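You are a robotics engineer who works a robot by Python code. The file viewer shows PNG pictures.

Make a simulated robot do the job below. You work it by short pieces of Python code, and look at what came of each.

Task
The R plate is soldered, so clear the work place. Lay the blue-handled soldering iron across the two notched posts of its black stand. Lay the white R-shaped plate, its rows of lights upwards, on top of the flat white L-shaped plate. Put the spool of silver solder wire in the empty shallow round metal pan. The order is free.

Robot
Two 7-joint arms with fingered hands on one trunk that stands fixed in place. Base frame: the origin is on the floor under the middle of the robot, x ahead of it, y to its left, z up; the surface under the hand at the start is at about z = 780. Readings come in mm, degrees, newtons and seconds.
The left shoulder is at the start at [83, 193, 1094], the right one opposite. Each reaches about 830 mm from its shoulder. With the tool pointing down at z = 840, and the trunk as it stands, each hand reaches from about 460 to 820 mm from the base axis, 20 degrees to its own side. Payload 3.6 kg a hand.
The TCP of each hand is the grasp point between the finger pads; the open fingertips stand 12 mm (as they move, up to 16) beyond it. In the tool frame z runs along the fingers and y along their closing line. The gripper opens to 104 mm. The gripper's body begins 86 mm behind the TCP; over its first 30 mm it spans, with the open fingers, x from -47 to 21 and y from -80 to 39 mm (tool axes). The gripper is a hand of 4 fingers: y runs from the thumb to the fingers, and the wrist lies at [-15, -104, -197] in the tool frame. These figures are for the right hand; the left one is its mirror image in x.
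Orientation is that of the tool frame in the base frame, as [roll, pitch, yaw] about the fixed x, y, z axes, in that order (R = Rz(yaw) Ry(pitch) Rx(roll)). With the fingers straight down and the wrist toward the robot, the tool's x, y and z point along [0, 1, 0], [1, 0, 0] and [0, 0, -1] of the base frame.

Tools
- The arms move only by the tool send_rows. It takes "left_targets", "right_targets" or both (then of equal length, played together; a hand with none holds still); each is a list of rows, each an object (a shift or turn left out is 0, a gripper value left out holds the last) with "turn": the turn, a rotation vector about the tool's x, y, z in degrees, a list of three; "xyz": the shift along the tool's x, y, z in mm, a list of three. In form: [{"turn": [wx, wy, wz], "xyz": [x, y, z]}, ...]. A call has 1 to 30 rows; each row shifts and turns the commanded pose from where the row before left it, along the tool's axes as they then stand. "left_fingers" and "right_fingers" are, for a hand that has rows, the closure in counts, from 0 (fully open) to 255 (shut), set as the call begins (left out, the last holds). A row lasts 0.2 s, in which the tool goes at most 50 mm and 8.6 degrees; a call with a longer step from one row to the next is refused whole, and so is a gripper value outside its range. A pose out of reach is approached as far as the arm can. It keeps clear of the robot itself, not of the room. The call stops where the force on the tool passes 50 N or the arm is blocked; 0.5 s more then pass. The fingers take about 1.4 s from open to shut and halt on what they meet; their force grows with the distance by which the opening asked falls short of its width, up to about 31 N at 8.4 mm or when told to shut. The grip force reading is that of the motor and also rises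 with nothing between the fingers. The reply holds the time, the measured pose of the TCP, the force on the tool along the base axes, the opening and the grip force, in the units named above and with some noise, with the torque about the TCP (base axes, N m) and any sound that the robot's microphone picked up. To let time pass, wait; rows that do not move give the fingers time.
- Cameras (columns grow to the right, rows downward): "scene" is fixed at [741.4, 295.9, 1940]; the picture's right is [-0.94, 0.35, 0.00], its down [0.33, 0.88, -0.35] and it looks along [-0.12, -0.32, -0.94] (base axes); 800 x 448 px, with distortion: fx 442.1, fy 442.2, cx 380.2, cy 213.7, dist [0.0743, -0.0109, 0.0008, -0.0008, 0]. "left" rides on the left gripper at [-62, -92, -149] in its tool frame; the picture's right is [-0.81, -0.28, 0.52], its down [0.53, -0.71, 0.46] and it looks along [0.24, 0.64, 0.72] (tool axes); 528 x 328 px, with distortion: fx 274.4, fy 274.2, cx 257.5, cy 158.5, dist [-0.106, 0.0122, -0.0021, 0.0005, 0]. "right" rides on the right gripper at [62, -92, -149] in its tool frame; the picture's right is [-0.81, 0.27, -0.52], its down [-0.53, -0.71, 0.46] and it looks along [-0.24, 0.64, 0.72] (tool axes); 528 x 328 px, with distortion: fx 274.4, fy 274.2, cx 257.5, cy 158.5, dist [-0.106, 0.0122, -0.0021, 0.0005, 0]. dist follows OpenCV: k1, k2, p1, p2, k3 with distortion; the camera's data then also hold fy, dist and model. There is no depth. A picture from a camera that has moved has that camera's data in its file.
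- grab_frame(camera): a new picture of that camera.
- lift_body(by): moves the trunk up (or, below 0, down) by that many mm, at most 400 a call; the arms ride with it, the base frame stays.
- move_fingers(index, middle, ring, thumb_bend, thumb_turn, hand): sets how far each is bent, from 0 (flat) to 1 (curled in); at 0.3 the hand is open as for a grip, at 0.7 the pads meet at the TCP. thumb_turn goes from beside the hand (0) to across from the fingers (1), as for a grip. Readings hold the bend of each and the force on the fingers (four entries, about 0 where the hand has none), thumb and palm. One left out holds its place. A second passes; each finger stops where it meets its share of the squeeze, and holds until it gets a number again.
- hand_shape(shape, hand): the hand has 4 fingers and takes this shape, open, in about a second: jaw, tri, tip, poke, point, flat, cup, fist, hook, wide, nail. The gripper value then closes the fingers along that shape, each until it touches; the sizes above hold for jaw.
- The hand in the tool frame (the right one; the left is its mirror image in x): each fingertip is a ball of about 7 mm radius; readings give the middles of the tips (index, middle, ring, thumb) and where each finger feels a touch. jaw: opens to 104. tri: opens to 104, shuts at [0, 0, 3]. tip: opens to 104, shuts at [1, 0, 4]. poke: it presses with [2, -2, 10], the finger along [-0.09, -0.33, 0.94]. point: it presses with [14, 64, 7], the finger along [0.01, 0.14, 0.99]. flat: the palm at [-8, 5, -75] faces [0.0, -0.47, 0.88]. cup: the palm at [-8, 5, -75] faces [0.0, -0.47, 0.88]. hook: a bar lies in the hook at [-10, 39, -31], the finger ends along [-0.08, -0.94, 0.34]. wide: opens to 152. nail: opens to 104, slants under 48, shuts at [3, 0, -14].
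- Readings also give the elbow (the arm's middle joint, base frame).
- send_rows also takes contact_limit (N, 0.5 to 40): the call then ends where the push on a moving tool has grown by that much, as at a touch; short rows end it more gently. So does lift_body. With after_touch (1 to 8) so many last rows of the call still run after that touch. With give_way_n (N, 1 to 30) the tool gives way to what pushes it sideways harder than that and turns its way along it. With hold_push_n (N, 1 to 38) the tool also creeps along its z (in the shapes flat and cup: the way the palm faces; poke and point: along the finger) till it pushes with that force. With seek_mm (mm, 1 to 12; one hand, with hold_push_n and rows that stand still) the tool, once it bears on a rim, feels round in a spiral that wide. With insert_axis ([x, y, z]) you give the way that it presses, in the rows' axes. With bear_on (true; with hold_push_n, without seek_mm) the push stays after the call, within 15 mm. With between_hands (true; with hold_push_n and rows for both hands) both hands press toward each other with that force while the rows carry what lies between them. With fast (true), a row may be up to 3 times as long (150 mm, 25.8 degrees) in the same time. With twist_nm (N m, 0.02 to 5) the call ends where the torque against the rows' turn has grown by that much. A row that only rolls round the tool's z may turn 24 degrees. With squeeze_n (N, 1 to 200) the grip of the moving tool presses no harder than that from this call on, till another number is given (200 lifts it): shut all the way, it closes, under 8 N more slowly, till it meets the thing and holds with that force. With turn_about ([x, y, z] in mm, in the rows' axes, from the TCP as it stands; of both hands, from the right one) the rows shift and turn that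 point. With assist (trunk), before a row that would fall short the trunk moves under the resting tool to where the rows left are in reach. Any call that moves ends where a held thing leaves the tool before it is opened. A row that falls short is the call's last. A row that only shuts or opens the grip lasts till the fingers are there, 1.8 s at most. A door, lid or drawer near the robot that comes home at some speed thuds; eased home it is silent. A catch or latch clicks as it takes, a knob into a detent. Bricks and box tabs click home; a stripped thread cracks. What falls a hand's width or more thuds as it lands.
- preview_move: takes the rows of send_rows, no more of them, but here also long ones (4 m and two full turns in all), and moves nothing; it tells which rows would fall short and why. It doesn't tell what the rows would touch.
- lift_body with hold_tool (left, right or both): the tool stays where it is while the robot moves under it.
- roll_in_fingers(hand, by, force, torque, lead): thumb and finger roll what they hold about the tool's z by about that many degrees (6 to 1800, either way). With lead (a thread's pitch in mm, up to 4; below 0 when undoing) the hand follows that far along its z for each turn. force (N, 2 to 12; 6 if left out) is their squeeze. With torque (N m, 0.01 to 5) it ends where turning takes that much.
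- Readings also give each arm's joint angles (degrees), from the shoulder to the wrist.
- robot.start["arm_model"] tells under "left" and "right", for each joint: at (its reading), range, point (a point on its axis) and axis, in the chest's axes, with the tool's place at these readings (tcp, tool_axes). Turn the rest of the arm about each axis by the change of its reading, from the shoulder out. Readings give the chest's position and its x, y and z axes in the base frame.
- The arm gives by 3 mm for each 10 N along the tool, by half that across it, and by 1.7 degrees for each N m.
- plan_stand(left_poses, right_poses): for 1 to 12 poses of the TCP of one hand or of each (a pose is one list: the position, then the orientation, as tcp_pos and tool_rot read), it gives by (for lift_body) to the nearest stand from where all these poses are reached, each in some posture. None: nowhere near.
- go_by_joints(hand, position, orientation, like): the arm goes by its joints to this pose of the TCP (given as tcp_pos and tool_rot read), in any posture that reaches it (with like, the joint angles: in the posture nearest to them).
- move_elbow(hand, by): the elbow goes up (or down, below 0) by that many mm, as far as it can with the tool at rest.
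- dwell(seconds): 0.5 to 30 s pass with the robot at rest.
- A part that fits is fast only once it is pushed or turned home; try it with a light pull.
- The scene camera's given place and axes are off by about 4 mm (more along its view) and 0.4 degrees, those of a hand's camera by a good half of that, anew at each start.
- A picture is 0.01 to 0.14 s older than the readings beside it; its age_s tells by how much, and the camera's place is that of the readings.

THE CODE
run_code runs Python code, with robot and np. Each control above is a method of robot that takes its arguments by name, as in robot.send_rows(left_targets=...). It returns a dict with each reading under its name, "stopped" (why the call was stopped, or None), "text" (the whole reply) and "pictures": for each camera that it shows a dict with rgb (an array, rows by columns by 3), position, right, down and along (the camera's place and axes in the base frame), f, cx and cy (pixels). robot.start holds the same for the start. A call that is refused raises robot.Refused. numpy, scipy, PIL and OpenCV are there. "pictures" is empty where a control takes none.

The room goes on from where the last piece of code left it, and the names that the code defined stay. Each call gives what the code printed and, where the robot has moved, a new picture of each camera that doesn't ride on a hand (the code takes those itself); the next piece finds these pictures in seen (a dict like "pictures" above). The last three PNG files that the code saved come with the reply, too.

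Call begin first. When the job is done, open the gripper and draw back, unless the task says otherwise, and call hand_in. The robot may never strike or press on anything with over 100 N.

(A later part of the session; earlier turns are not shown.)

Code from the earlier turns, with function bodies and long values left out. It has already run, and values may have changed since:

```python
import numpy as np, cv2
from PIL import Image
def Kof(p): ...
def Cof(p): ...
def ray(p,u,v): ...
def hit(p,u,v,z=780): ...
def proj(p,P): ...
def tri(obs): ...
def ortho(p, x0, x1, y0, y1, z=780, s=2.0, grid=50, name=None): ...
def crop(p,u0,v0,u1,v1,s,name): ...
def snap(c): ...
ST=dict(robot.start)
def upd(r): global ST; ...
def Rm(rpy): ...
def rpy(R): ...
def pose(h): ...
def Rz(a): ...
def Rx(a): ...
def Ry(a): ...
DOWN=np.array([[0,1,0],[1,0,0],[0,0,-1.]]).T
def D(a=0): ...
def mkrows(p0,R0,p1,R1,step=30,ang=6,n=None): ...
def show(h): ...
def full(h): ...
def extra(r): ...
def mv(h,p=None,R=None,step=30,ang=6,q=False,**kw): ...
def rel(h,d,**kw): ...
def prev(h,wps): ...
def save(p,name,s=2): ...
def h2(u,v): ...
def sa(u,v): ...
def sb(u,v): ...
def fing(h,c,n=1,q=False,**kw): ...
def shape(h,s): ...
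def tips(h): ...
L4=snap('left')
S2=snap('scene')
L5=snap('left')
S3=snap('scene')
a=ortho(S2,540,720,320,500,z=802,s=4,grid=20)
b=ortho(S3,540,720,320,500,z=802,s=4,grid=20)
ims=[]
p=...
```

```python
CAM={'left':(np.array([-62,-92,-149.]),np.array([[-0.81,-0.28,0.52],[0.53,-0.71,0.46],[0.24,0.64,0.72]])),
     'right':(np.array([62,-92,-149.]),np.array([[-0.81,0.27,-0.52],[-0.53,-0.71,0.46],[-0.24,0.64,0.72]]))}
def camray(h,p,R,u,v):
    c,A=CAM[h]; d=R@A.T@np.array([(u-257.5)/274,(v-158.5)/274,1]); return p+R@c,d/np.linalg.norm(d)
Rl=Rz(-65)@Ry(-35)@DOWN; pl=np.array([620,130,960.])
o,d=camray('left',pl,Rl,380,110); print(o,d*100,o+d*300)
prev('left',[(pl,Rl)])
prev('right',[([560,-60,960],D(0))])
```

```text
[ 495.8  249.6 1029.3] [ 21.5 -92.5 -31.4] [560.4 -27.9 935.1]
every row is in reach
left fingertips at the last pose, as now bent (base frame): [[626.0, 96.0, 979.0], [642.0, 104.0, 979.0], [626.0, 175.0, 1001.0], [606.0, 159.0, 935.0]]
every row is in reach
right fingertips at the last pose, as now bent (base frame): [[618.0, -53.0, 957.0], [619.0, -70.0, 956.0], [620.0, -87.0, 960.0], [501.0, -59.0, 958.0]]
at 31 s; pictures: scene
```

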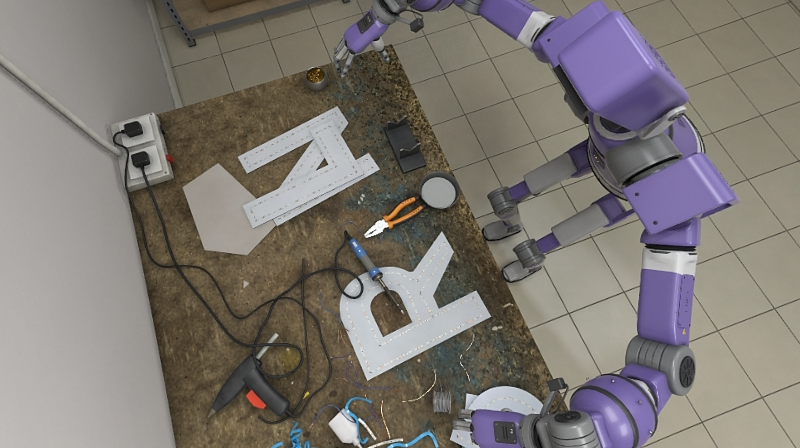

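```python
mv('left',[600,330,980],D(-40),q=True); mv('left',pl+[0,15,0],Rl)
mv('right',[535,10,925],D(0))
def side(p,h,name=None,s=4):
    # resample onto tool plane x=0 : horizontal = -tool y , vertical = tool z
    P0,R=pose(h); ys=np.arange(90,-100,-1/s); zs=np.arange(-110,30,1/s); Y,Z=np.meshgrid(ys,zs)
    P=P0+Y.reshape(-1,1)*R[:,1]+Z.reshape(-1,1)*R[:,2]
    Q=(P-np.array(p['position']))@Cof(p).T
    x=Q[:,0]/Q[:,2];y=Q[:,1]/Q[:,2];r2=x*x+y*y;k1,k2,p1,p2,k3=p['dist'];f=1+k1*r2+k2*r2*r2
    u=p['f']*(x*f+2*p1*x*y+p2*(r2+2*x*x))+p['cx'];v=p['fy']*(y*f+p1*(r2+2*y*y)+2*p2*x*y)+p['cy']
    im=cv2.remap(np.ascontiguousarray(p['rgb']),u.reshape(Y.shape).astype('f4'),v.reshape(Y.shape).astype('f4'),cv2.INTER_CUBIC)
    im=(255*(im/255.)**0.7).astype('u1'); ov=im.copy()
    for g in range(-100,100,20):
        j=int((90-g)*s);cv2.line(ov,(j,0),(j,im.shape[0]),(0,255,255),1);cv2.putText(im,str(g),(j+2,12),0,0.45,(255,255,0),1)
        i=int((g+110)*s);cv2.line(ov,(0,i),(im.shape[1],i),(0,255,255),1);cv2.putText(im,str(g),(2,i-2),0,0.45,(255,255,0),1)
    im=cv2.addWeighted(im,0.75,ov,0.25,0)
    for t in ST[h+'_fingertips']: cv2.circle(im,(int((90-t[1])*s),int((t[2]+110)*s)),3,(255,0,0),-1)
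    return im
ims=[]
for s_,c in [('tri',95),('nail',50),('nail',130),('jaw',70)]:
    shape('right',s_); fing('right',c); p=snap('left'); ims.append(side(p,'right'))
    if s_=='tri': save(p,'l1.png')
Image.fromarray(np.vstack([np.hstack(ims[:2]),np.hstack(ims[2:])])).save('a.png')
```

```text
left t 34.9 pos [620.7, 146.8, 961.8] rot [144.5, -0.1, 25.3] F [0.5, 0.2, -0.3] T [0.0, -0.01, -0.03] open 64.2 grip 0.1 stop None
  >> left joints allow a turn about the tool's z of: [120.0, -210.0]
right t 38.3 pos [535.4, 12.6, 924.4] rot [180.0, -0.2, 90.0] F [-0.3, 0.4, 0.1] T [-0.02, -0.01, 0.03] open 103.8 grip 0.0 stop None
  >> right joints allow a turn about the tool's z of: [130.0, -170.0]
right t 39.2 pos [535.4, 12.2, 924.2] rot [180.0, -0.3, 90.0] F [0.7, -0.1, 0.3] T [0.0, -0.02, -0.01] open 102.0 grip 0.0 stop None
    {'shape': 'tri', 'bend': [0.31, 0.3, 0.93, 0.3, 0.97], 'finger forces': [0.1, 0.0, 0.0, 0.1, 0.0, 0.1], 'fingertips': [[8.1, 58.0, 2.6], [-8.6, 60.0, 3.7], [-25.1, -6.8, -52.6], [0.0, -60.4, 2.4]], 'joint angles': [106.3, 19.3, -66.0, 109.1, 42.0, -104.1, 72.4], 'elbow': [376.4, -271.6, 1017.6]}
right t 40.4 pos [535.4, 12.2, 924.2] rot [180.0, -0.3, 90.0] F [-0.1, -0.4, -0.4] T [-0.01, -0.01, -0.02] open 61.9 grip 0.1 stop None
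    {'shape': 'tri', 'bend': [0.46, 0.45, 0.95, 0.47, 0.99], 'finger forces': [0.1, 0.0, 0.0, 0.0, 0.0, 0.0], 'fingertips': [[9.4, 38.7, 4.1], [-9.3, 38.5, 3.5], [-24.6, -7.1, -55.7], [-0.4, -36.9, 3.4]], 'joint angles': [106.3, 19.3, -66.0, 109.1, 42.0, -104.1, 72.4], 'elbow': [376.4, -271.6, 1017.6]}
  >> right joints allow a turn about the tool's z of: [130.0, -170.0]
right t 41.3 pos [535.4, 12.2, 924.2] rot [180.0, -0.3, 90.0] F [0.0, -0.3, -0.7] T [-0.02, -0.01, -0.05] open 97.8 grip 0.0 stop None
    {'shape': 'nail', 'bend': [0.3, 0.9, 0.95, 0.3, 0.97], 'finger forces': [0.1, 0.0, 0.1, 0.1, 0.0, 0.1], 'fingertips': [[1.4, 58.9, 2.1], [-9.1, -3.5, -43.3], [-25.7, -7.4, -55.3], [-0.3, -58.8, 2.9]], 'joint angles': [106.3, 19.3, -66.0, 109.1, 42.0, -104.1, 72.4], 'elbow': [376.4, -271.6, 1017.6]}
right t 42.5 pos [535.4, 12.2, 924.2] rot [180.0, -0.3, 90.0] F [0.4, -0.7, -0.1] T [0.0, -0.02, 0.01] open 86.9 grip 0.0 stop None
    {'shape': 'nail', 'bend': [0.38, 0.93, 0.95, 0.37, 0.99], 'finger forces': [0.1, 0.1, 0.1, 0.0, 0.1, 0.0], 'fingertips': [[0.6, 47.7, 5.4], [-9.5, -4.1, -47.2], [-25.7, -7.4, -55.3], [0.4, -49.5, 4.3]], 'joint angles': [106.3, 19.3, -66.0, 109.1, 42.0, -104.1, 72.4], 'elbow': [376.4, -271.6, 1017.6]}
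  >> right joints allow a turn about the tool's z of: [130.0, -170.0]
right t 43.4 pos [535.4, 12.2, 924.2] rot [180.0, -0.3, 90.0] F [-0.1, -0.1, 0.2] T [-0.02, 0.01, -0.05] open 91.0 grip 0.1 stop None
    {'shape': 'nail', 'bend': [0.31, 0.93, 0.95, 0.35, 0.98], 'finger forces': [0.0, 0.0, 0.1, 0.0, 0.1, 0.1], 'fingertips': [[0.5, 58.5, 2.9], [-9.5, -4.1, -47.2], [-25.7, -7.4, -55.3], [0.0, -59.1, 0.8]], 'joint angles': [106.3, 19.3, -66.0, 109.1, 42.0, -104.1, 72.4], 'elbow': [376.4, -271.6, 1017.6]}
right t 45.1 pos [535.4, 12.2, 924.2] rot [180.0, -0.3, 90.0] F [0.8, 0.2, 0.1] T [0.0, 0.0, -0.01] open 53.4 grip 12.9 stop None
    {'shape': 'nail', 'bend': [0.59, 0.93, 0.96, 0.38, 1.0], 'finger forces': [0.0, 0.0, 0.0, 0.0, 0.0, 0.0], 'fingertips': [[0.8, 30.1, -10.1], [-8.4, -3.7, -48.0], [-25.1, -6.8, -55.6], [-0.3, -31.2, -11.1]], 'joint angles': [106.3, 19.3, -66.0, 109.1, 42.0, -104.1, 72.4], 'elbow': [376.4, -271.6, 1017.6]}
  >> right joints allow a turn about the tool's z of: [130.0, -170.0]
right t 46.0 pos [535.5, 12.2, 924.2] rot [180.0, -0.3, 90.0] F [0.1, 0.5, 0.1] T [-0.03, -0.01, 0.01] open 95.7 grip 0.0 stop None
    {'shape': 'jaw', 'bend': [0.32, 0.32, 0.36, 0.35, 0.99], 'finger forces': [0.1, 0.0, 0.0, 0.1, 0.1, 0.0], 'fingertips': [[5.0, 56.3, 3.7], [-11.5, 56.1, 4.3], [-27.7, 51.0, 2.0], [0.2, -57.3, 2.8]], 'joint angles': [106.3, 19.3, -66.0, 109.1, 42.0, -104.1, 72.4], 'elbow': [376.4, -271.6, 1017.6]}
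right t 47.5 pos [535.4, 12.2, 924.2] rot [180.0, -0.3, 90.0] F [0.9, 0.5, 0.3] T [-0.03, -0.01, -0.01] open 76.0 grip 0.1 stop None
    {'shape': 'jaw', 'bend': [0.41, 0.41, 0.41, 0.4, 0.99], 'finger forces': [0.0, 0.0, 0.1, 0.1, 0.0, 0.1], 'fingertips': [[6.3, 44.9, 3.5], [-11.3, 44.9, 4.0], [-26.9, 44.9, 0.9], [0.0, -46.7, 2.4]], 'joint angles': [106.3, 19.3, -66.0, 109.1, 42.0, -104.1, 72.4], 'elbow': [376.4, -271.6, 1017.6]}
  >> right joints allow a turn about the tool's z of: [130.0, -170.0]
at 47 s; pictures: scene, l1.png, a.png
```

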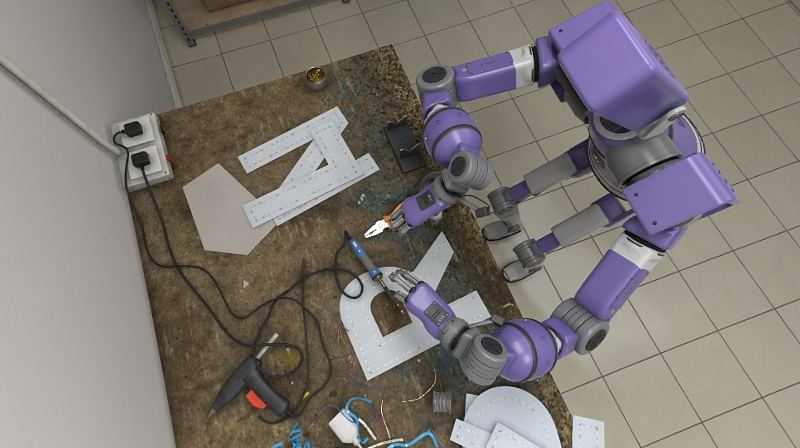

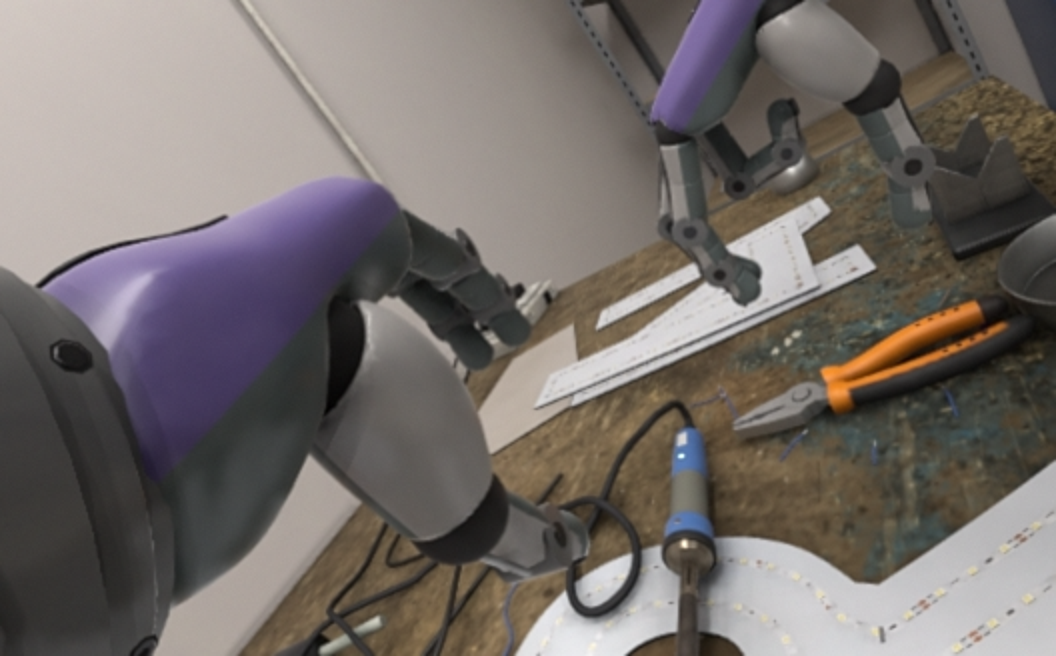

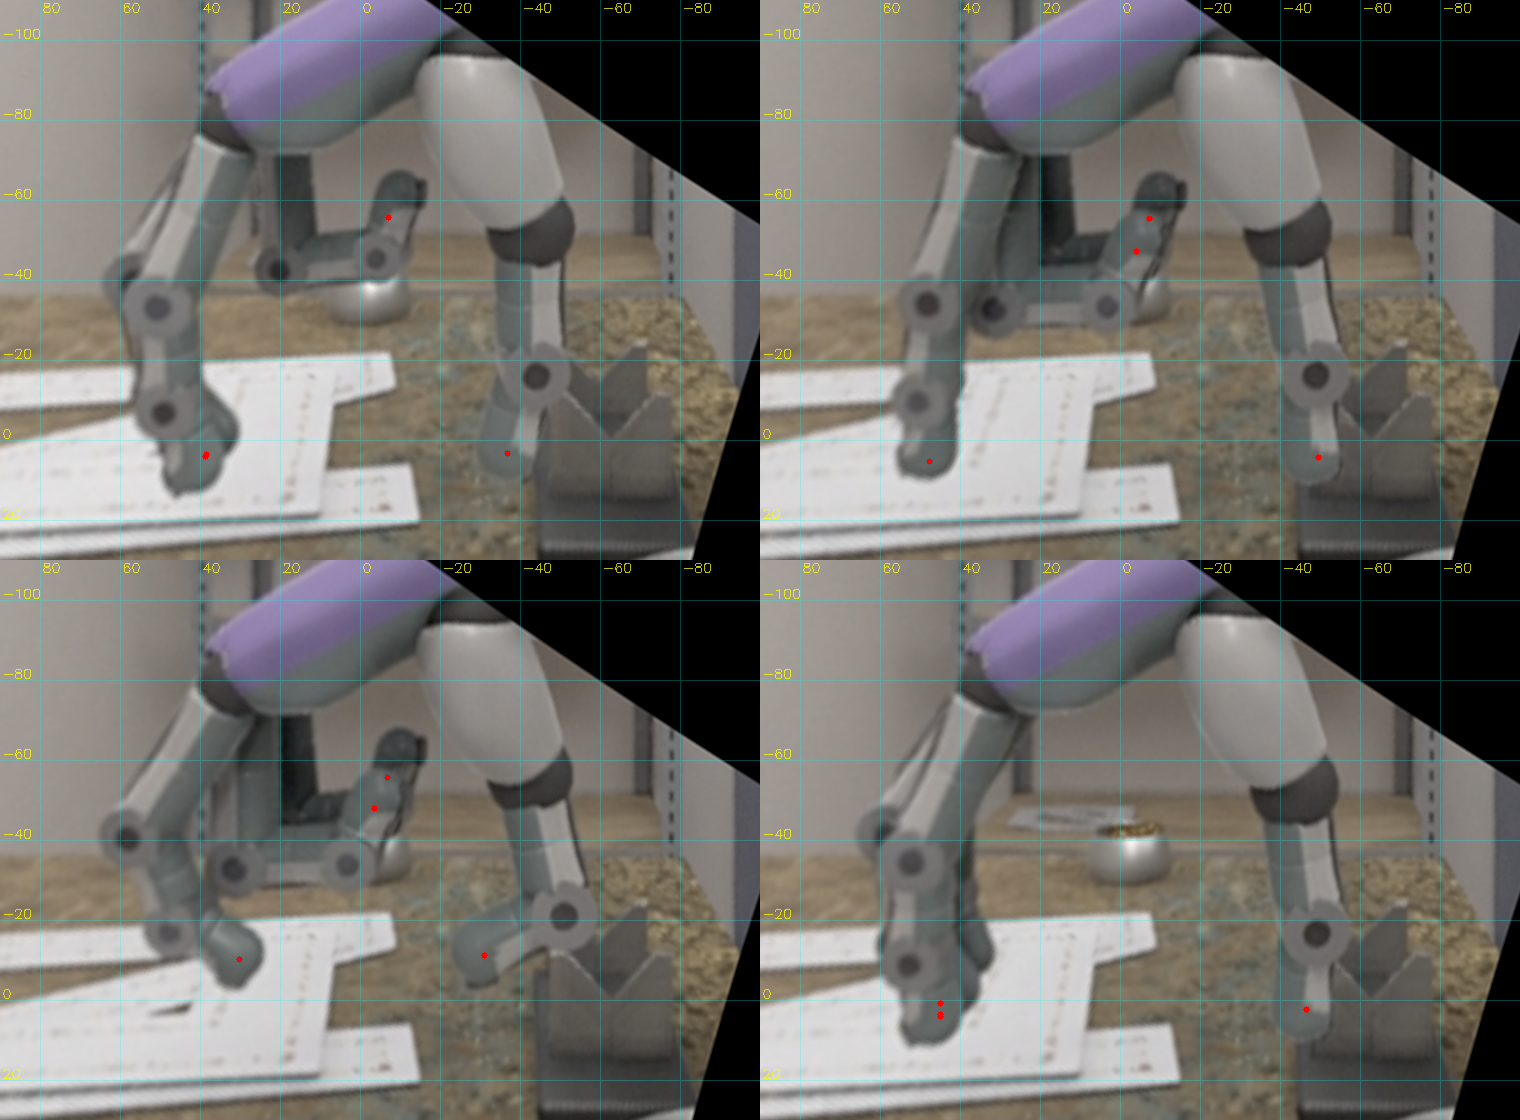

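```python
ims=[]
for s_,c in [('nail',85),(None,105),(None,118),('jaw',170),(None,250),('tri',250)]:
    if s_: upd(robot.hand_shape(shape=s_,hand='right'))
    fing('right',c,q=True); print(s_,c,ST['right_opening'],ST['right_fingertips'],ST['right_bend']); p=snap('left'); ims.append(side(p,'right',s=3))
Image.fromarray(np.vstack([np.hstack(ims[:3]),np.hstack(ims[3:])])).save('a.png')
upd(robot.hand_shape(shape='jaw',hand='right'))
crop(p,260,90,528,328,4,'b.png')
```

```text
nail 85 71.9 [[0.0, 40.4, 4.1], [-8.8, -4.0, -46.9], [-25.4, -7.1, -56.5], [-0.6, -39.4, 2.5]] [0.44, 0.93, 0.95, 0.43, 1.0]
None 105 63.8 [[0.3, 35.5, -1.6], [-8.9, -3.7, -48.2], [-25.4, -7.1, -56.5], [-0.7, -36.9, -2.4]] [0.5, 0.93, 0.95, 0.4, 1.0]
None 118 55.2 [[-0.4, 33.6, -8.2], [-8.8, -4.0, -46.6], [-25.4, -7.1, -56.5], [0.0, -33.7, -8.4]] [0.56, 0.93, 0.96, 0.38, 1.0]
jaw 170 33.1 [[6.0, 22.9, 3.6], [-10.9, 24.1, 4.1], [-26.2, 25.0, 0.1], [-0.4, -23.1, 3.0]] [0.58, 0.57, 0.57, 0.57, 1.0]
None 250 3.3 [[6.5, 8.2, 4.0], [-12.1, 7.8, 4.1], [-26.9, 9.5, -0.1], [0.2, -9.9, 3.2]] [0.69, 0.69, 0.69, 0.68, 1.0]
tri 250 29.4 [[7.8, 47.7, 5.4], [-9.6, 7.9, 3.2], [-25.2, -7.1, -57.2], [-0.2, -8.2, 1.9]] [0.36, 0.7, 0.96, 0.69, 1.0]
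at 65 s; pictures: scene, a.png, b.png
```

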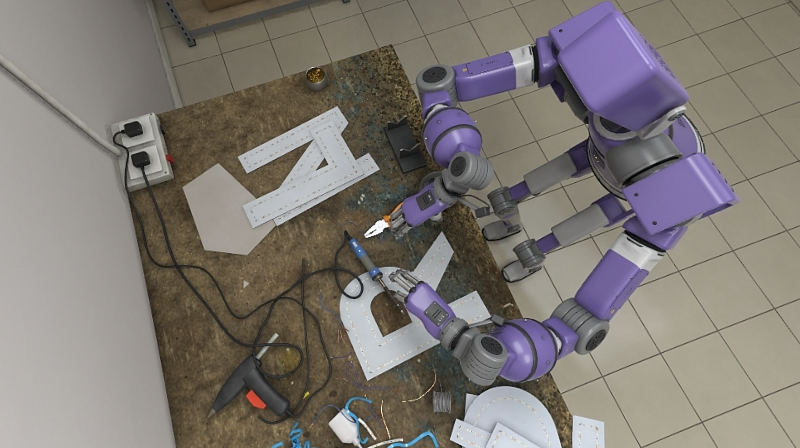

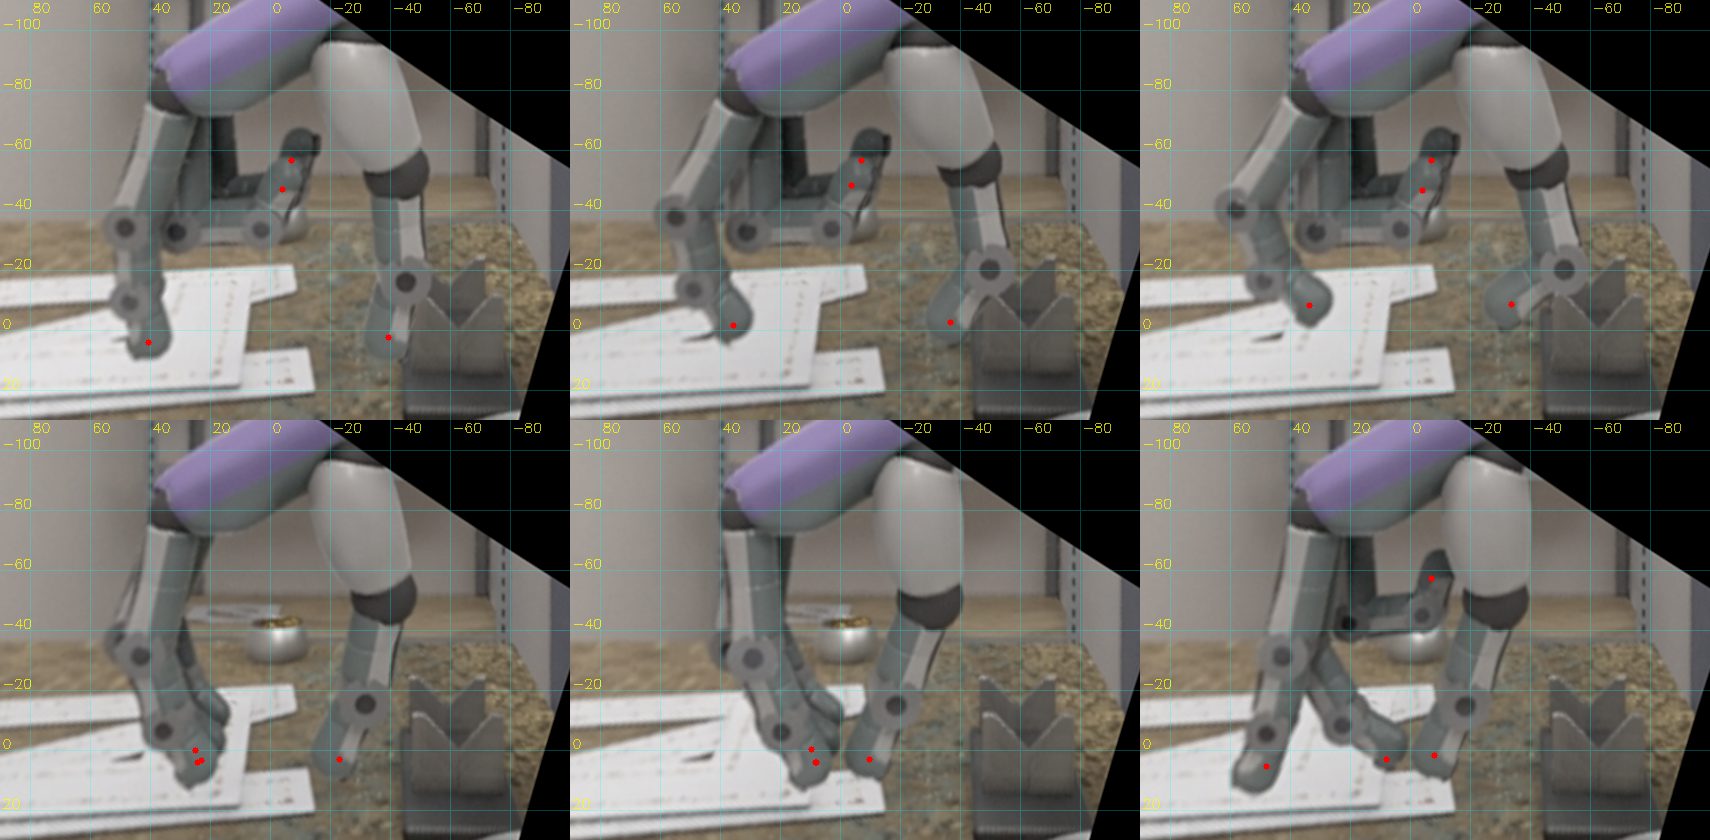

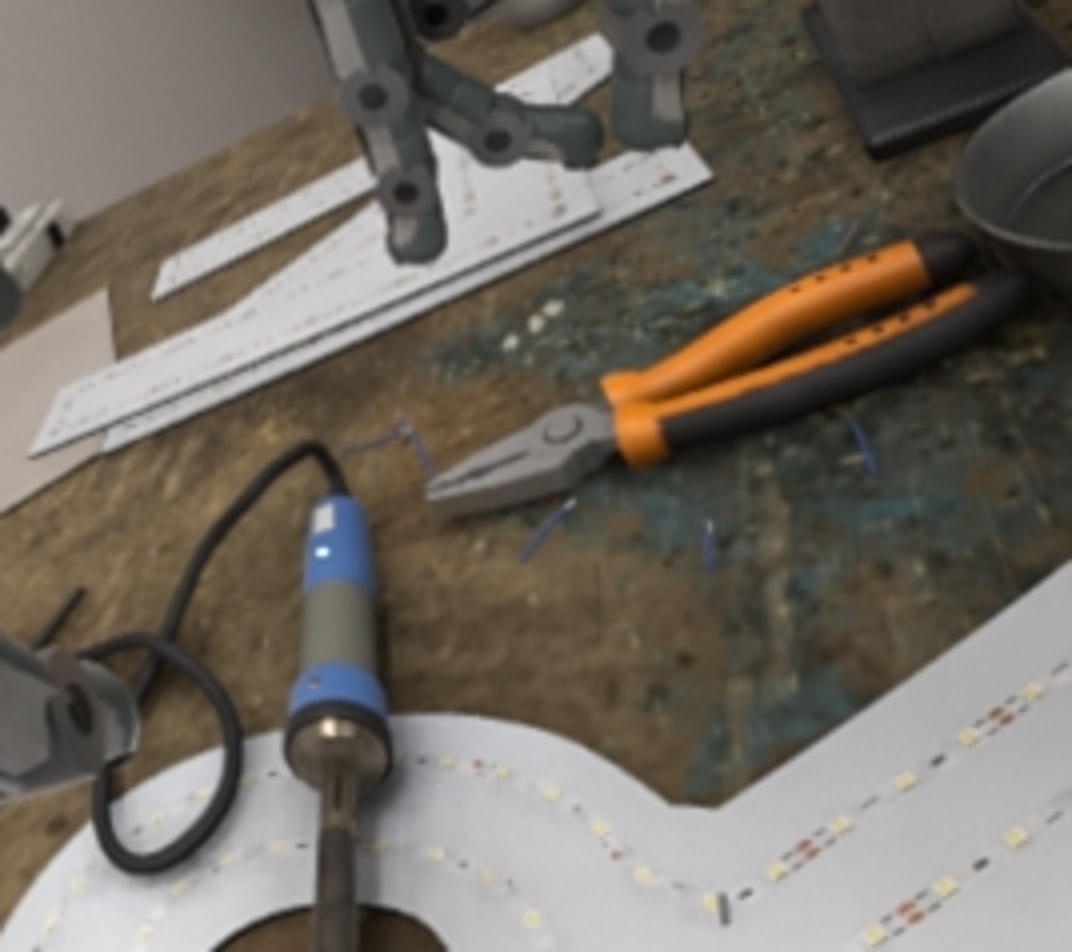

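```python
mv('right',[520,-350,980],D(0))
mv('left',[600,330,960],D(-30),q=True)
fing('left',40)
mv('left',[627,396,880],D(-20))
L6=snap('left'); save(L6,'l1.png'); S4=snap('scene')
a=ortho(L6,560,700,320,460,z=802,s=5,grid=20); b=ortho(S3,560,700,320,460,z=802,s=5,grid=20)
Image.fromarray(np.hstack([a,b])).save('a.png')
```

```text
right t 68.4 pos [518.8, -352.1, 983.2] rot [-179.9, 0.2, 90.1] F [-0.2, 0.0, -0.3] T [-0.01, 0.01, -0.01] open 99.7 grip 0.0 stop None
  >> right joints allow a turn about the tool's z of: [160.0, -150.0]
left t 71.6 pos [599.2, 326.9, 961.9] rot [179.9, 0.0, 59.7] F [-0.2, -0.1, 0.7] T [0.01, -0.02, 0.01] open 88.4 grip 0.0 stop None
    {'shape': 'tri', 'bend': [0.36, 0.36, 0.95, 0.36, 0.98], 'finger forces': [0.1, 0.0, 0.1, 0.0, 0.0, 0.1], 'fingertips': [[-9.2, 51.3, 4.2], [9.8, 51.0, 3.7], [25.5, -7.1, -55.2], [-0.1, -51.9, 3.5]], 'joint angles': [89.2, 48.4, -21.0, 84.8, 69.1, -90.7, -14.5], 'elbow': [277.0, 419.4, 997.2]}
  >> left joints allow a turn about the tool's z of: [70.0, -170.0]
left t 72.9 pos [627.4, 398.0, 876.3] rot [-179.8, 0.3, 70.1] F [0.0, 0.0, -0.8] T [0.0, 0.0, 0.0] open 88.5 grip 0.0 stop None
  >> left joints allow a turn about the tool's z of: [40.0, -140.0]
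at 73 s; pictures: scene, l1.png, a.png
```

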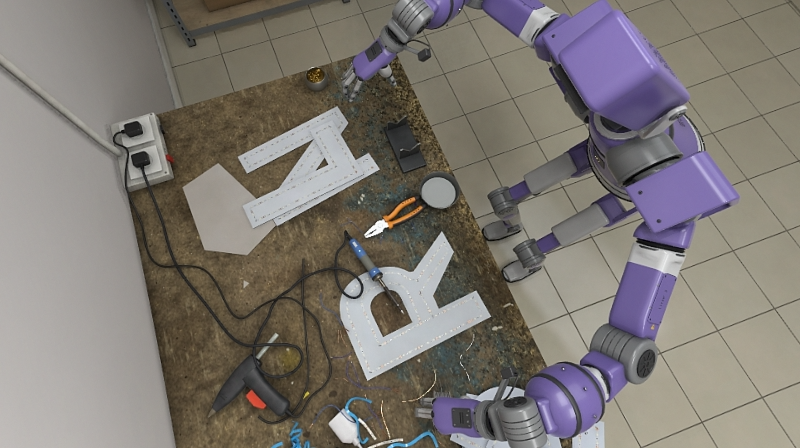

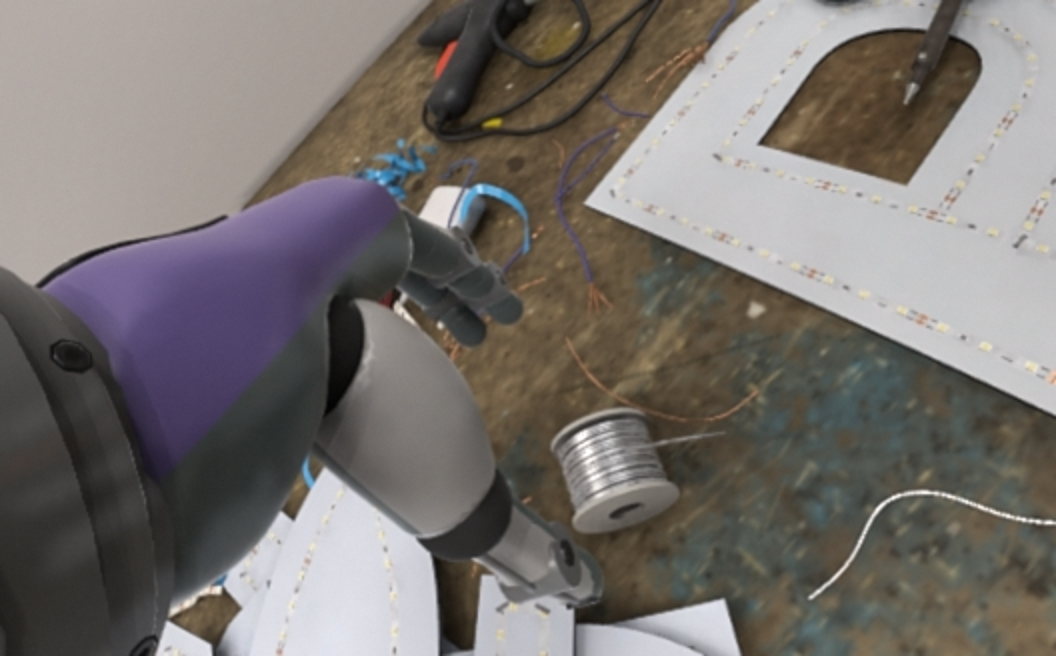

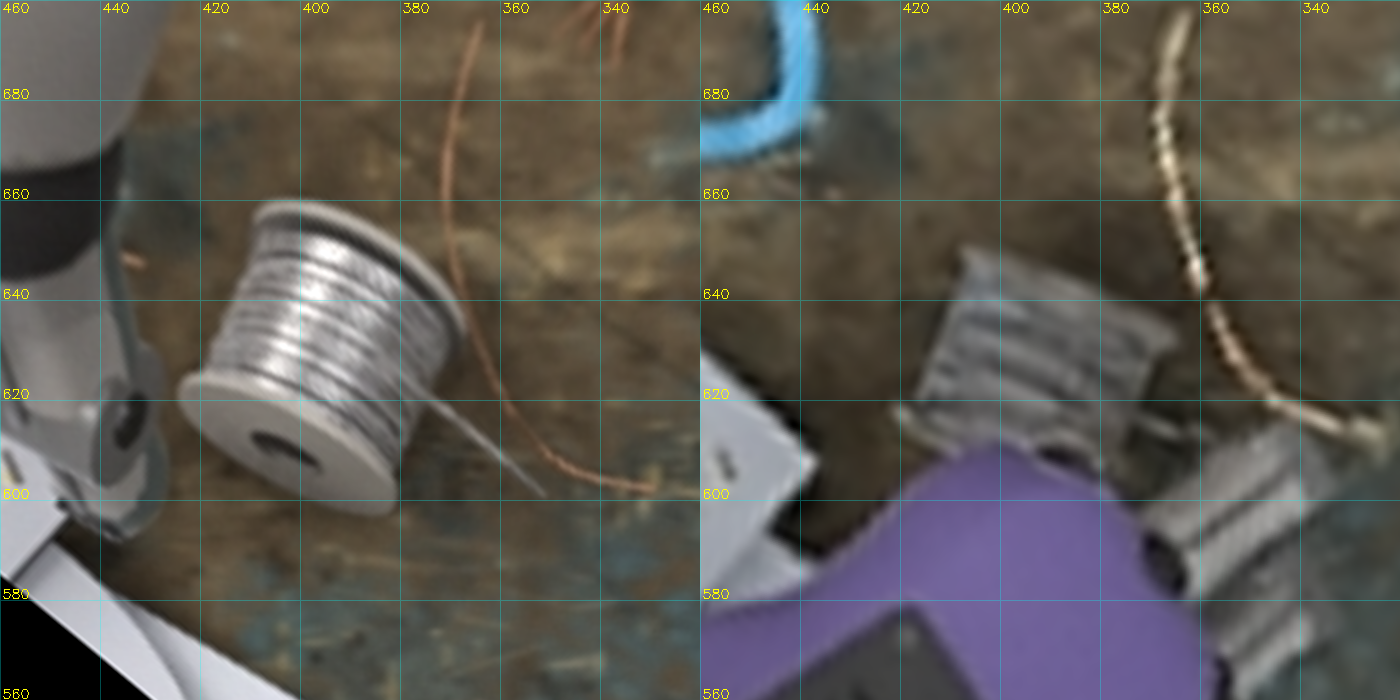

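```python
def settle(t=0.5): return upd(robot.dwell(seconds=t))
def mvp(h,p,R=None,**kw):
    settle(); r=mv(h,p,R,q=True,**kw); st=r['stopped']
    if st: print('STOP',st); extra(r)
    settle(); show(h); return r
ims=[]
for z in [850,835,822]:
    mvp('left',[626.5,396,z],D(-22),step=5); p=snap('left'); ims.append(ortho(p,560,700,320,460,z=802,s=3.5,grid=20))
Image.fromarray(np.hstack(ims)).save('a.png'); save(p,'l1.png')
```

```text
left t 75.3 pos [626.8, 397.2, 851.7] rot [-179.8, -0.3, 68.2] F [-0.1, -0.4, 1.3] T [-0.01, -0.01, 0.02] open 88.5 grip 0.1 stop None
left t 77.6 pos [626.5, 395.5, 834.3] rot [179.7, 0.1, 67.8] F [0.4, 0.0, 0.6] T [-0.01, 0.01, 0.03] open 88.5 grip 0.1 stop None
left t 79.4 pos [625.9, 394.9, 822.2] rot [-179.9, 0.3, 68.3] F [-0.2, 0.0, -0.2] T [0.01, 0.0, 0.05] open 88.5 grip 0.0 stop None
at 79 s; pictures: scene, a.png, l1.png
```

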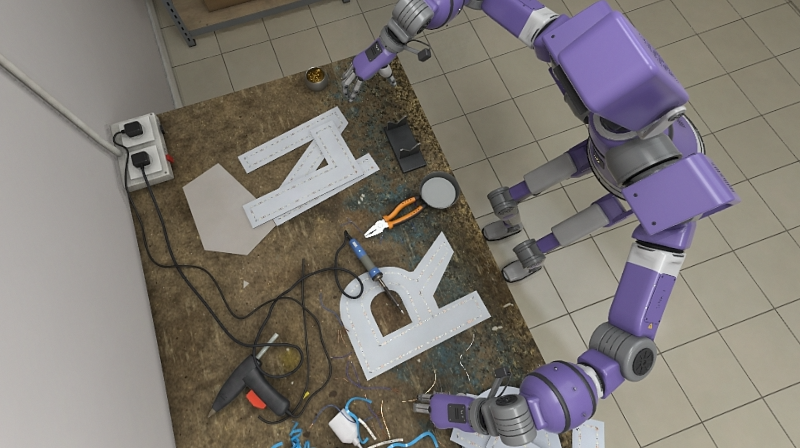

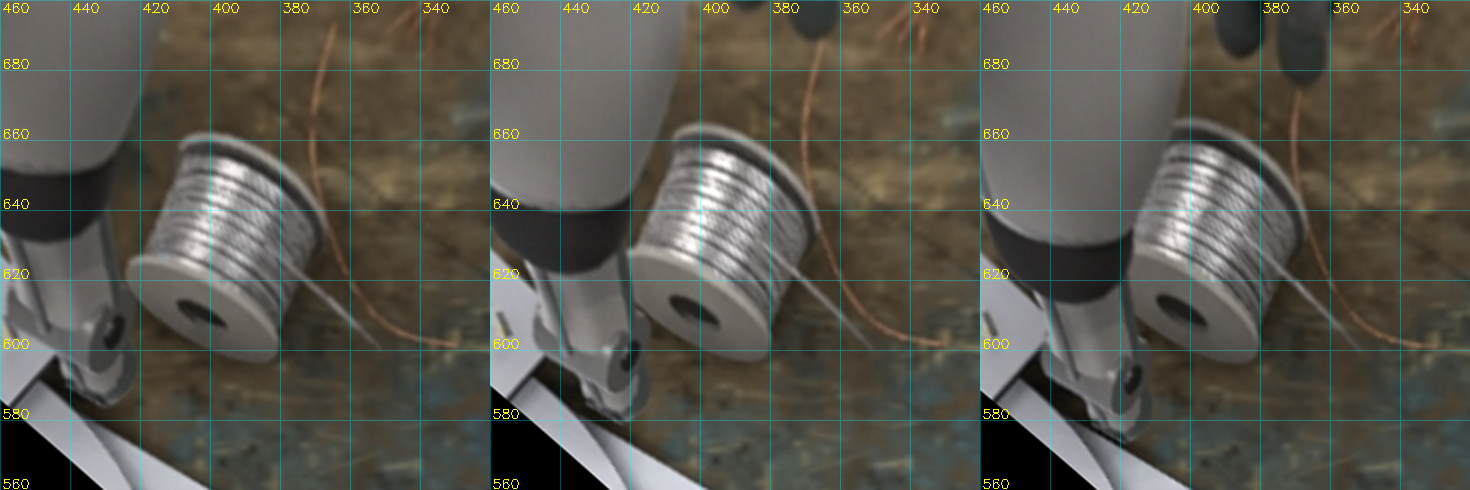

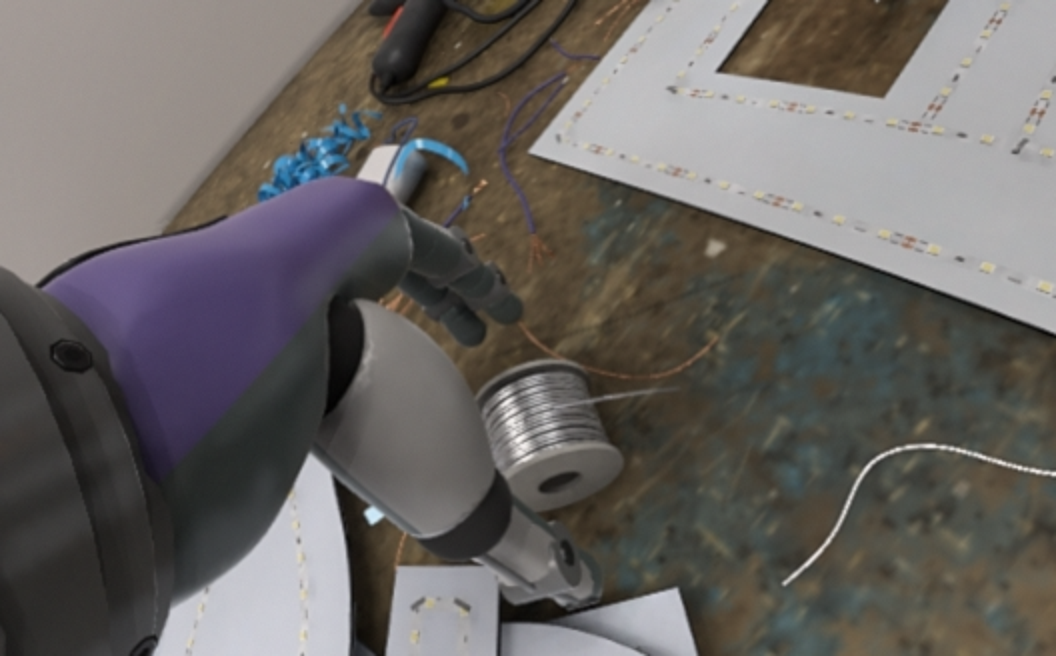

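```python
ims=[]
for z in [815,809]:
    mvp('left',[626.5,396,z],D(-22),step=3); p=snap('left'); ims.append(ortho(p,560,700,320,460,z=802,s=4,grid=20))
Image.fromarray(np.hstack(ims)).save('a.png'); save(p,'l1.png'); full('left')
```

```text
left t 81.4 pos [626.2, 396.0, 814.6] rot [-179.7, -0.3, 67.7] F [0.7, -0.3, 0.1] T [0.01, 0.0, 0.02] open 88.5 grip 0.1 stop None
left t 83.2 pos [626.2, 396.3, 808.7] rot [179.8, 0.1, 68.3] F [0.2, 0.1, 0.5] T [-0.01, 0.0, 0.01] open 88.5 grip 0.0 stop None
left t 83.2 pos [626.2, 396.3, 808.7] rot [179.8, 0.1, 68.3] F [0.2, 0.1, 0.5] T [-0.01, 0.0, 0.01] open 88.5 grip 0.0 stop None
    {'shape': 'tri', 'bend': [0.36, 0.36, 0.95, 0.36, 0.98], 'finger forces': [0.0, 0.0, 0.0, 0.0, 0.0, 0.1], 'fingertips': [[-9.2, 51.3, 4.2], [9.8, 51.0, 3.7], [25.5, -7.1, -55.2], [-0.1, -51.9, 3.5]], 'joint angles': [76.4, 47.8, -21.3, 69.1, 65.9, -69.9, -24.7], 'elbow': [251.5, 418.0, 955.2]}
at 83 s; pictures: scene, a.png, l1.png
```

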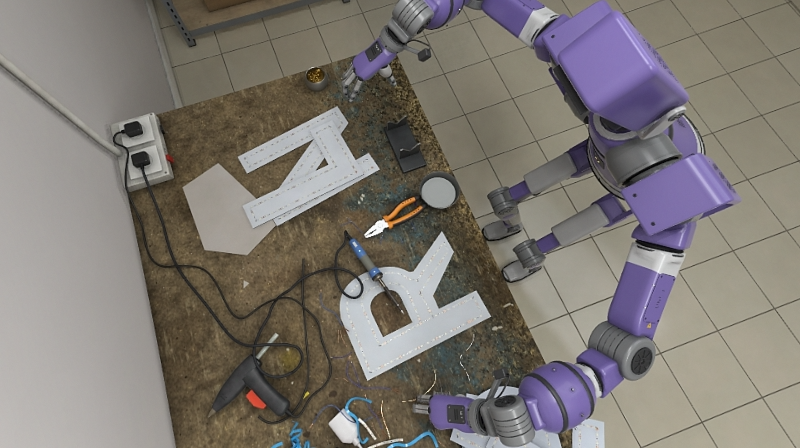

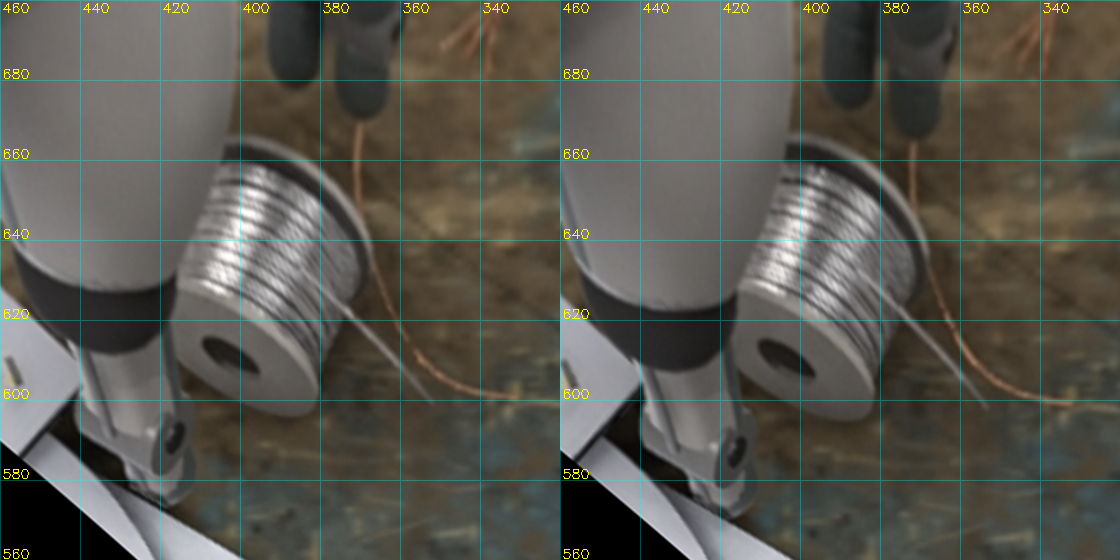

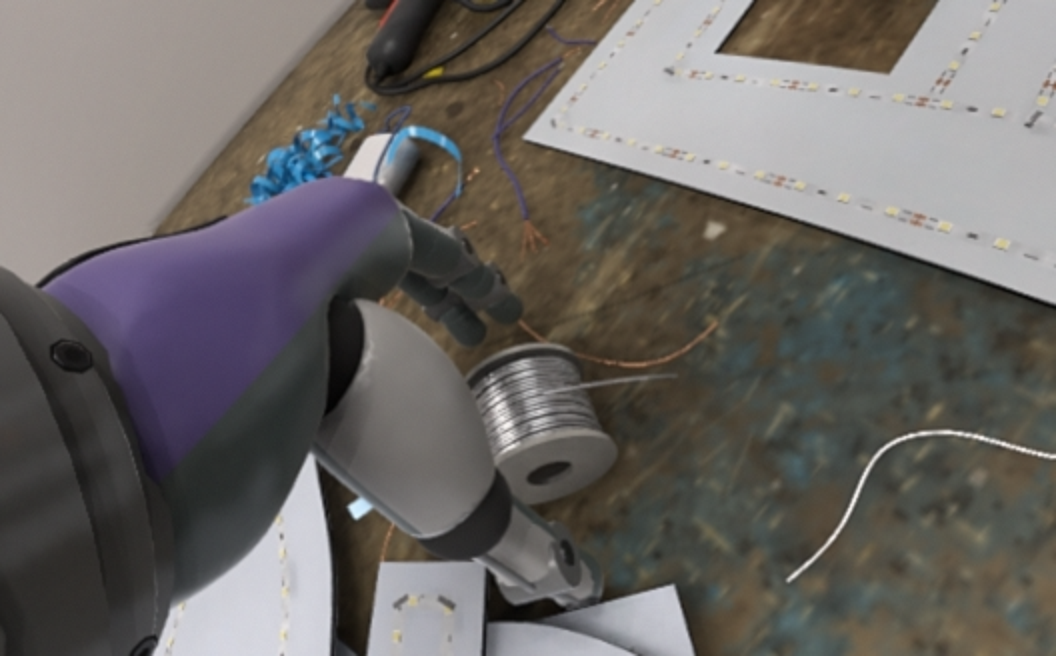

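```python
fing('left',140,squeeze_n=12)
fing('left',255,n=3,squeeze_n=12)
save(snap('left'),'l1.png')
mvp('left',pose('left')[0]+[0,0,40],step=8); full('left')
save(snap('left'),'l2.png')
```

```text
left t 84.6 pos [626.2, 396.3, 808.8] rot [179.8, 0.1, 68.3] F [-0.4, 0.1, -0.9] T [0.01, 0.0, 0.02] open 46.9 grip 0.1 stop None
    {'shape': 'tri', 'bend': [0.51, 0.53, 0.95, 0.52, 1.0], 'finger forces': [0.1, 0.1, 0.0, 0.0, 0.1, 0.1], 'fingertips': [[-9.1, 30.8, 4.3], [9.1, 29.7, 3.1], [25.5, -7.1, -55.2], [-0.3, -31.1, 2.7]], 'joint angles': [76.4, 47.8, -21.3, 69.1, 65.9, -69.9, -24.7], 'elbow': [251.5, 418.0, 955.2]}
  >> left joints allow a turn about the tool's z of: [40.0, -140.0]
left t 86.1 pos [626.3, 396.3, 808.5] rot [179.8, 0.1, 68.3] F [0.5, 0.3, -0.3] T [0.01, -0.02, 0.02] open 30.0 grip 11.8 stop None
    {'shape': 'tri', 'bend': [0.59, 0.59, 0.99, 0.57, 1.0], 'finger forces': [6.0, 4.8, 0.0, 0.0, 10.8, 0.0], 'fingertips': [[-8.8, 20.6, 4.5], [8.2, 22.0, 4.1], [25.7, -7.4, -60.6], [-0.3, -25.3, 3.4]], 'joint angles': [76.4, 47.7, -21.3, 69.1, 65.9, -69.9, -24.7], 'elbow': [251.5, 418.0, 955.2]}
  >> left joints allow a turn about the tool's z of: [40.0, -140.0]
left t 88.5 pos [626.5, 398.1, 847.9] rot [179.8, 0.1, 68.3] F [-0.6, 0.1, -1.2] T [-0.01, 0.03, -0.01] open 29.5 grip 11.7 stop None
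left t 88.5 pos [626.5, 398.1, 847.9] rot [179.8, 0.1, 68.3] F [-0.6, 0.1, -1.2] T [-0.01, 0.03, -0.01] open 29.5 grip 11.7 stop None
    {'shape': 'tri', 'bend': [0.59, 0.59, 1.0, 0.57, 1.0], 'finger forces': [6.5, 4.6, 0.0, 0.0, 11.1, 0.0], 'fingertips': [[-8.8, 20.6, 4.5], [8.2, 22.0, 4.1], [25.5, -3.7, -65.8], [-0.8, -25.2, 2.9]], 'joint angles': [80.0, 49.0, -21.0, 70.9, 66.1, -74.6, -22.7], 'elbow': [258.0, 421.3, 970.5]}
at 89 s; pictures: scene, l1.png, l2.png
```

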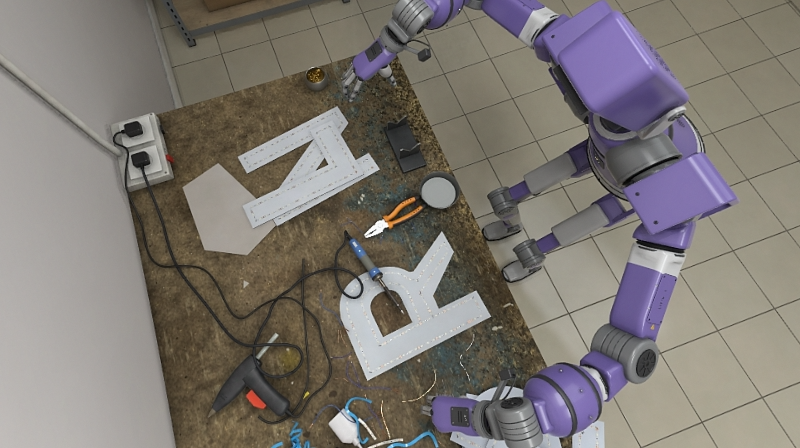

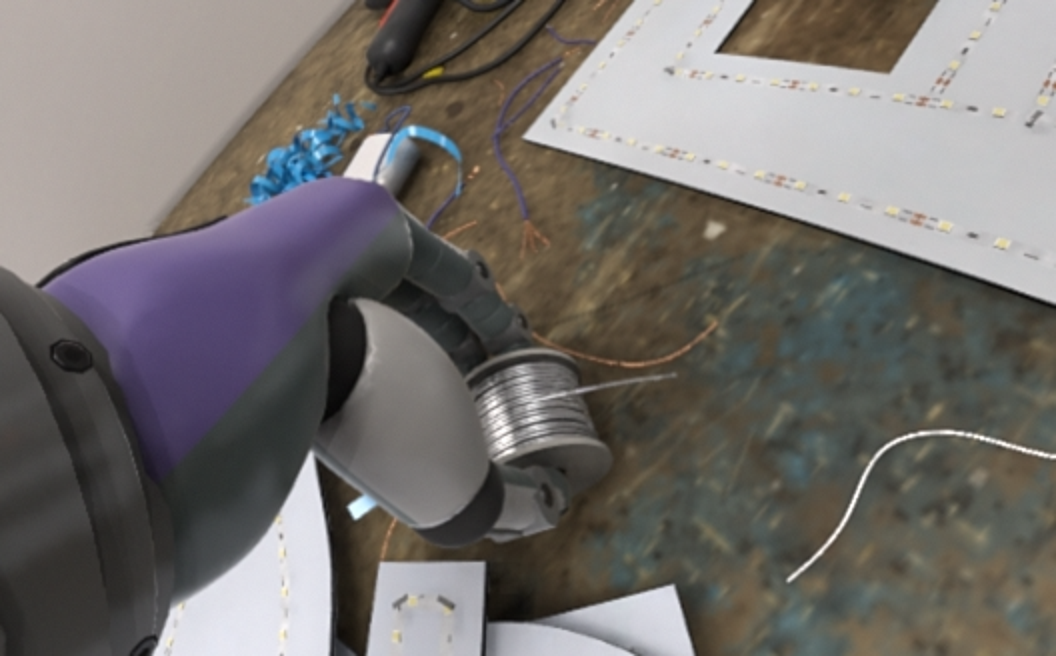

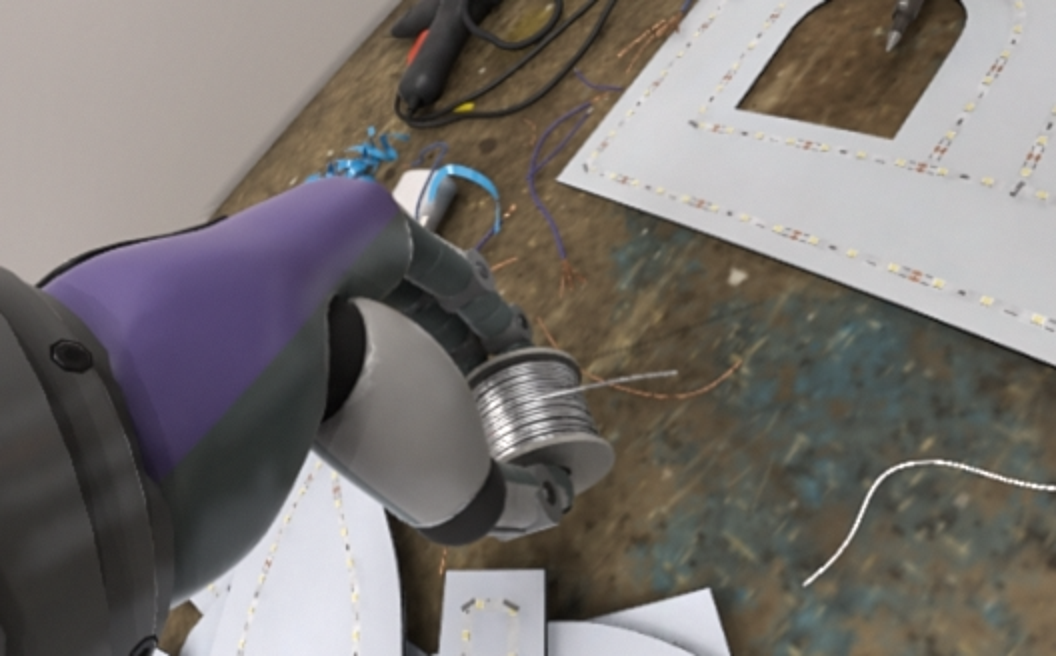

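```python
tg=np.array([415,-101,0])+11*D(-45)[:,0]
print(tg)
r=prev('left',[([600,350,920],D(-30)),([500,100,920],D(-45)),(tg+[0,0,900],D(-45)),(tg+[0,0,805],D(-45))])
if 'every row is in reach' in r['text']:
    mv('left',[600,350,920],D(-30),step=20,q=True); mv('left',[500,100,920],D(-45),step=25,q=True); mv('left',tg+[0,0,900],D(-45),step=25)
    mvp('left',tg+[0,0,860],D(-45),step=10); full('left')
    p=snap('left'); save(p,'l1.png'); ortho(p,330,490,-190,-30,z=806,s=4,grid=20,name='a.png')
```

```text
[422.8 -93.2   0. ]
every row is in reach
left fingertips at the last pose, as now bent (base frame): [[431.0, -115.0, 802.0], [444.0, -103.0, 802.0], [437.0, -74.0, 872.0], [404.0, -77.0, 803.0]]
left t 94.8 pos [422.1, -93.3, 899.0] rot [179.8, 0.0, 45.2] F [-1.3, -0.1, -1.3] T [-0.01, 0.0, 0.03] open 29.7 grip 11.8 stop None
  >> left joints allow a turn about the tool's z of: [210.0, -140.0]
left t 97.0 pos [421.1, -93.5, 860.8] rot [-180.0, 0.0, 45.3] F [-1.0, -0.2, -1.3] T [-0.02, 0.03, -0.01] open 29.7 grip 11.8 stop None
left t 97.0 pos [421.1, -93.5, 860.8] rot [-180.0, 0.0, 45.3] F [-1.0, -0.2, -1.3] T [-0.02, 0.03, -0.01] open 29.7 grip 11.8 stop None
    {'shape': 'tri', 'bend': [0.59, 0.59, 1.0, 0.57, 1.0], 'finger forces': [6.0, 4.6, 0.1, 0.0, 10.6, 0.0], 'fingertips': [[-8.8, 20.6, 4.5], [8.2, 22.0, 4.1], [25.5, -3.7, -65.8], [-0.8, -25.2, 2.9]], 'joint angles': [88.0, 15.2, -63.7, 121.8, 39.9, -91.9, 40.3], 'elbow': [346.7, 249.3, 928.3]}
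at 97 s; pictures: scene, l1.png, a.png
```

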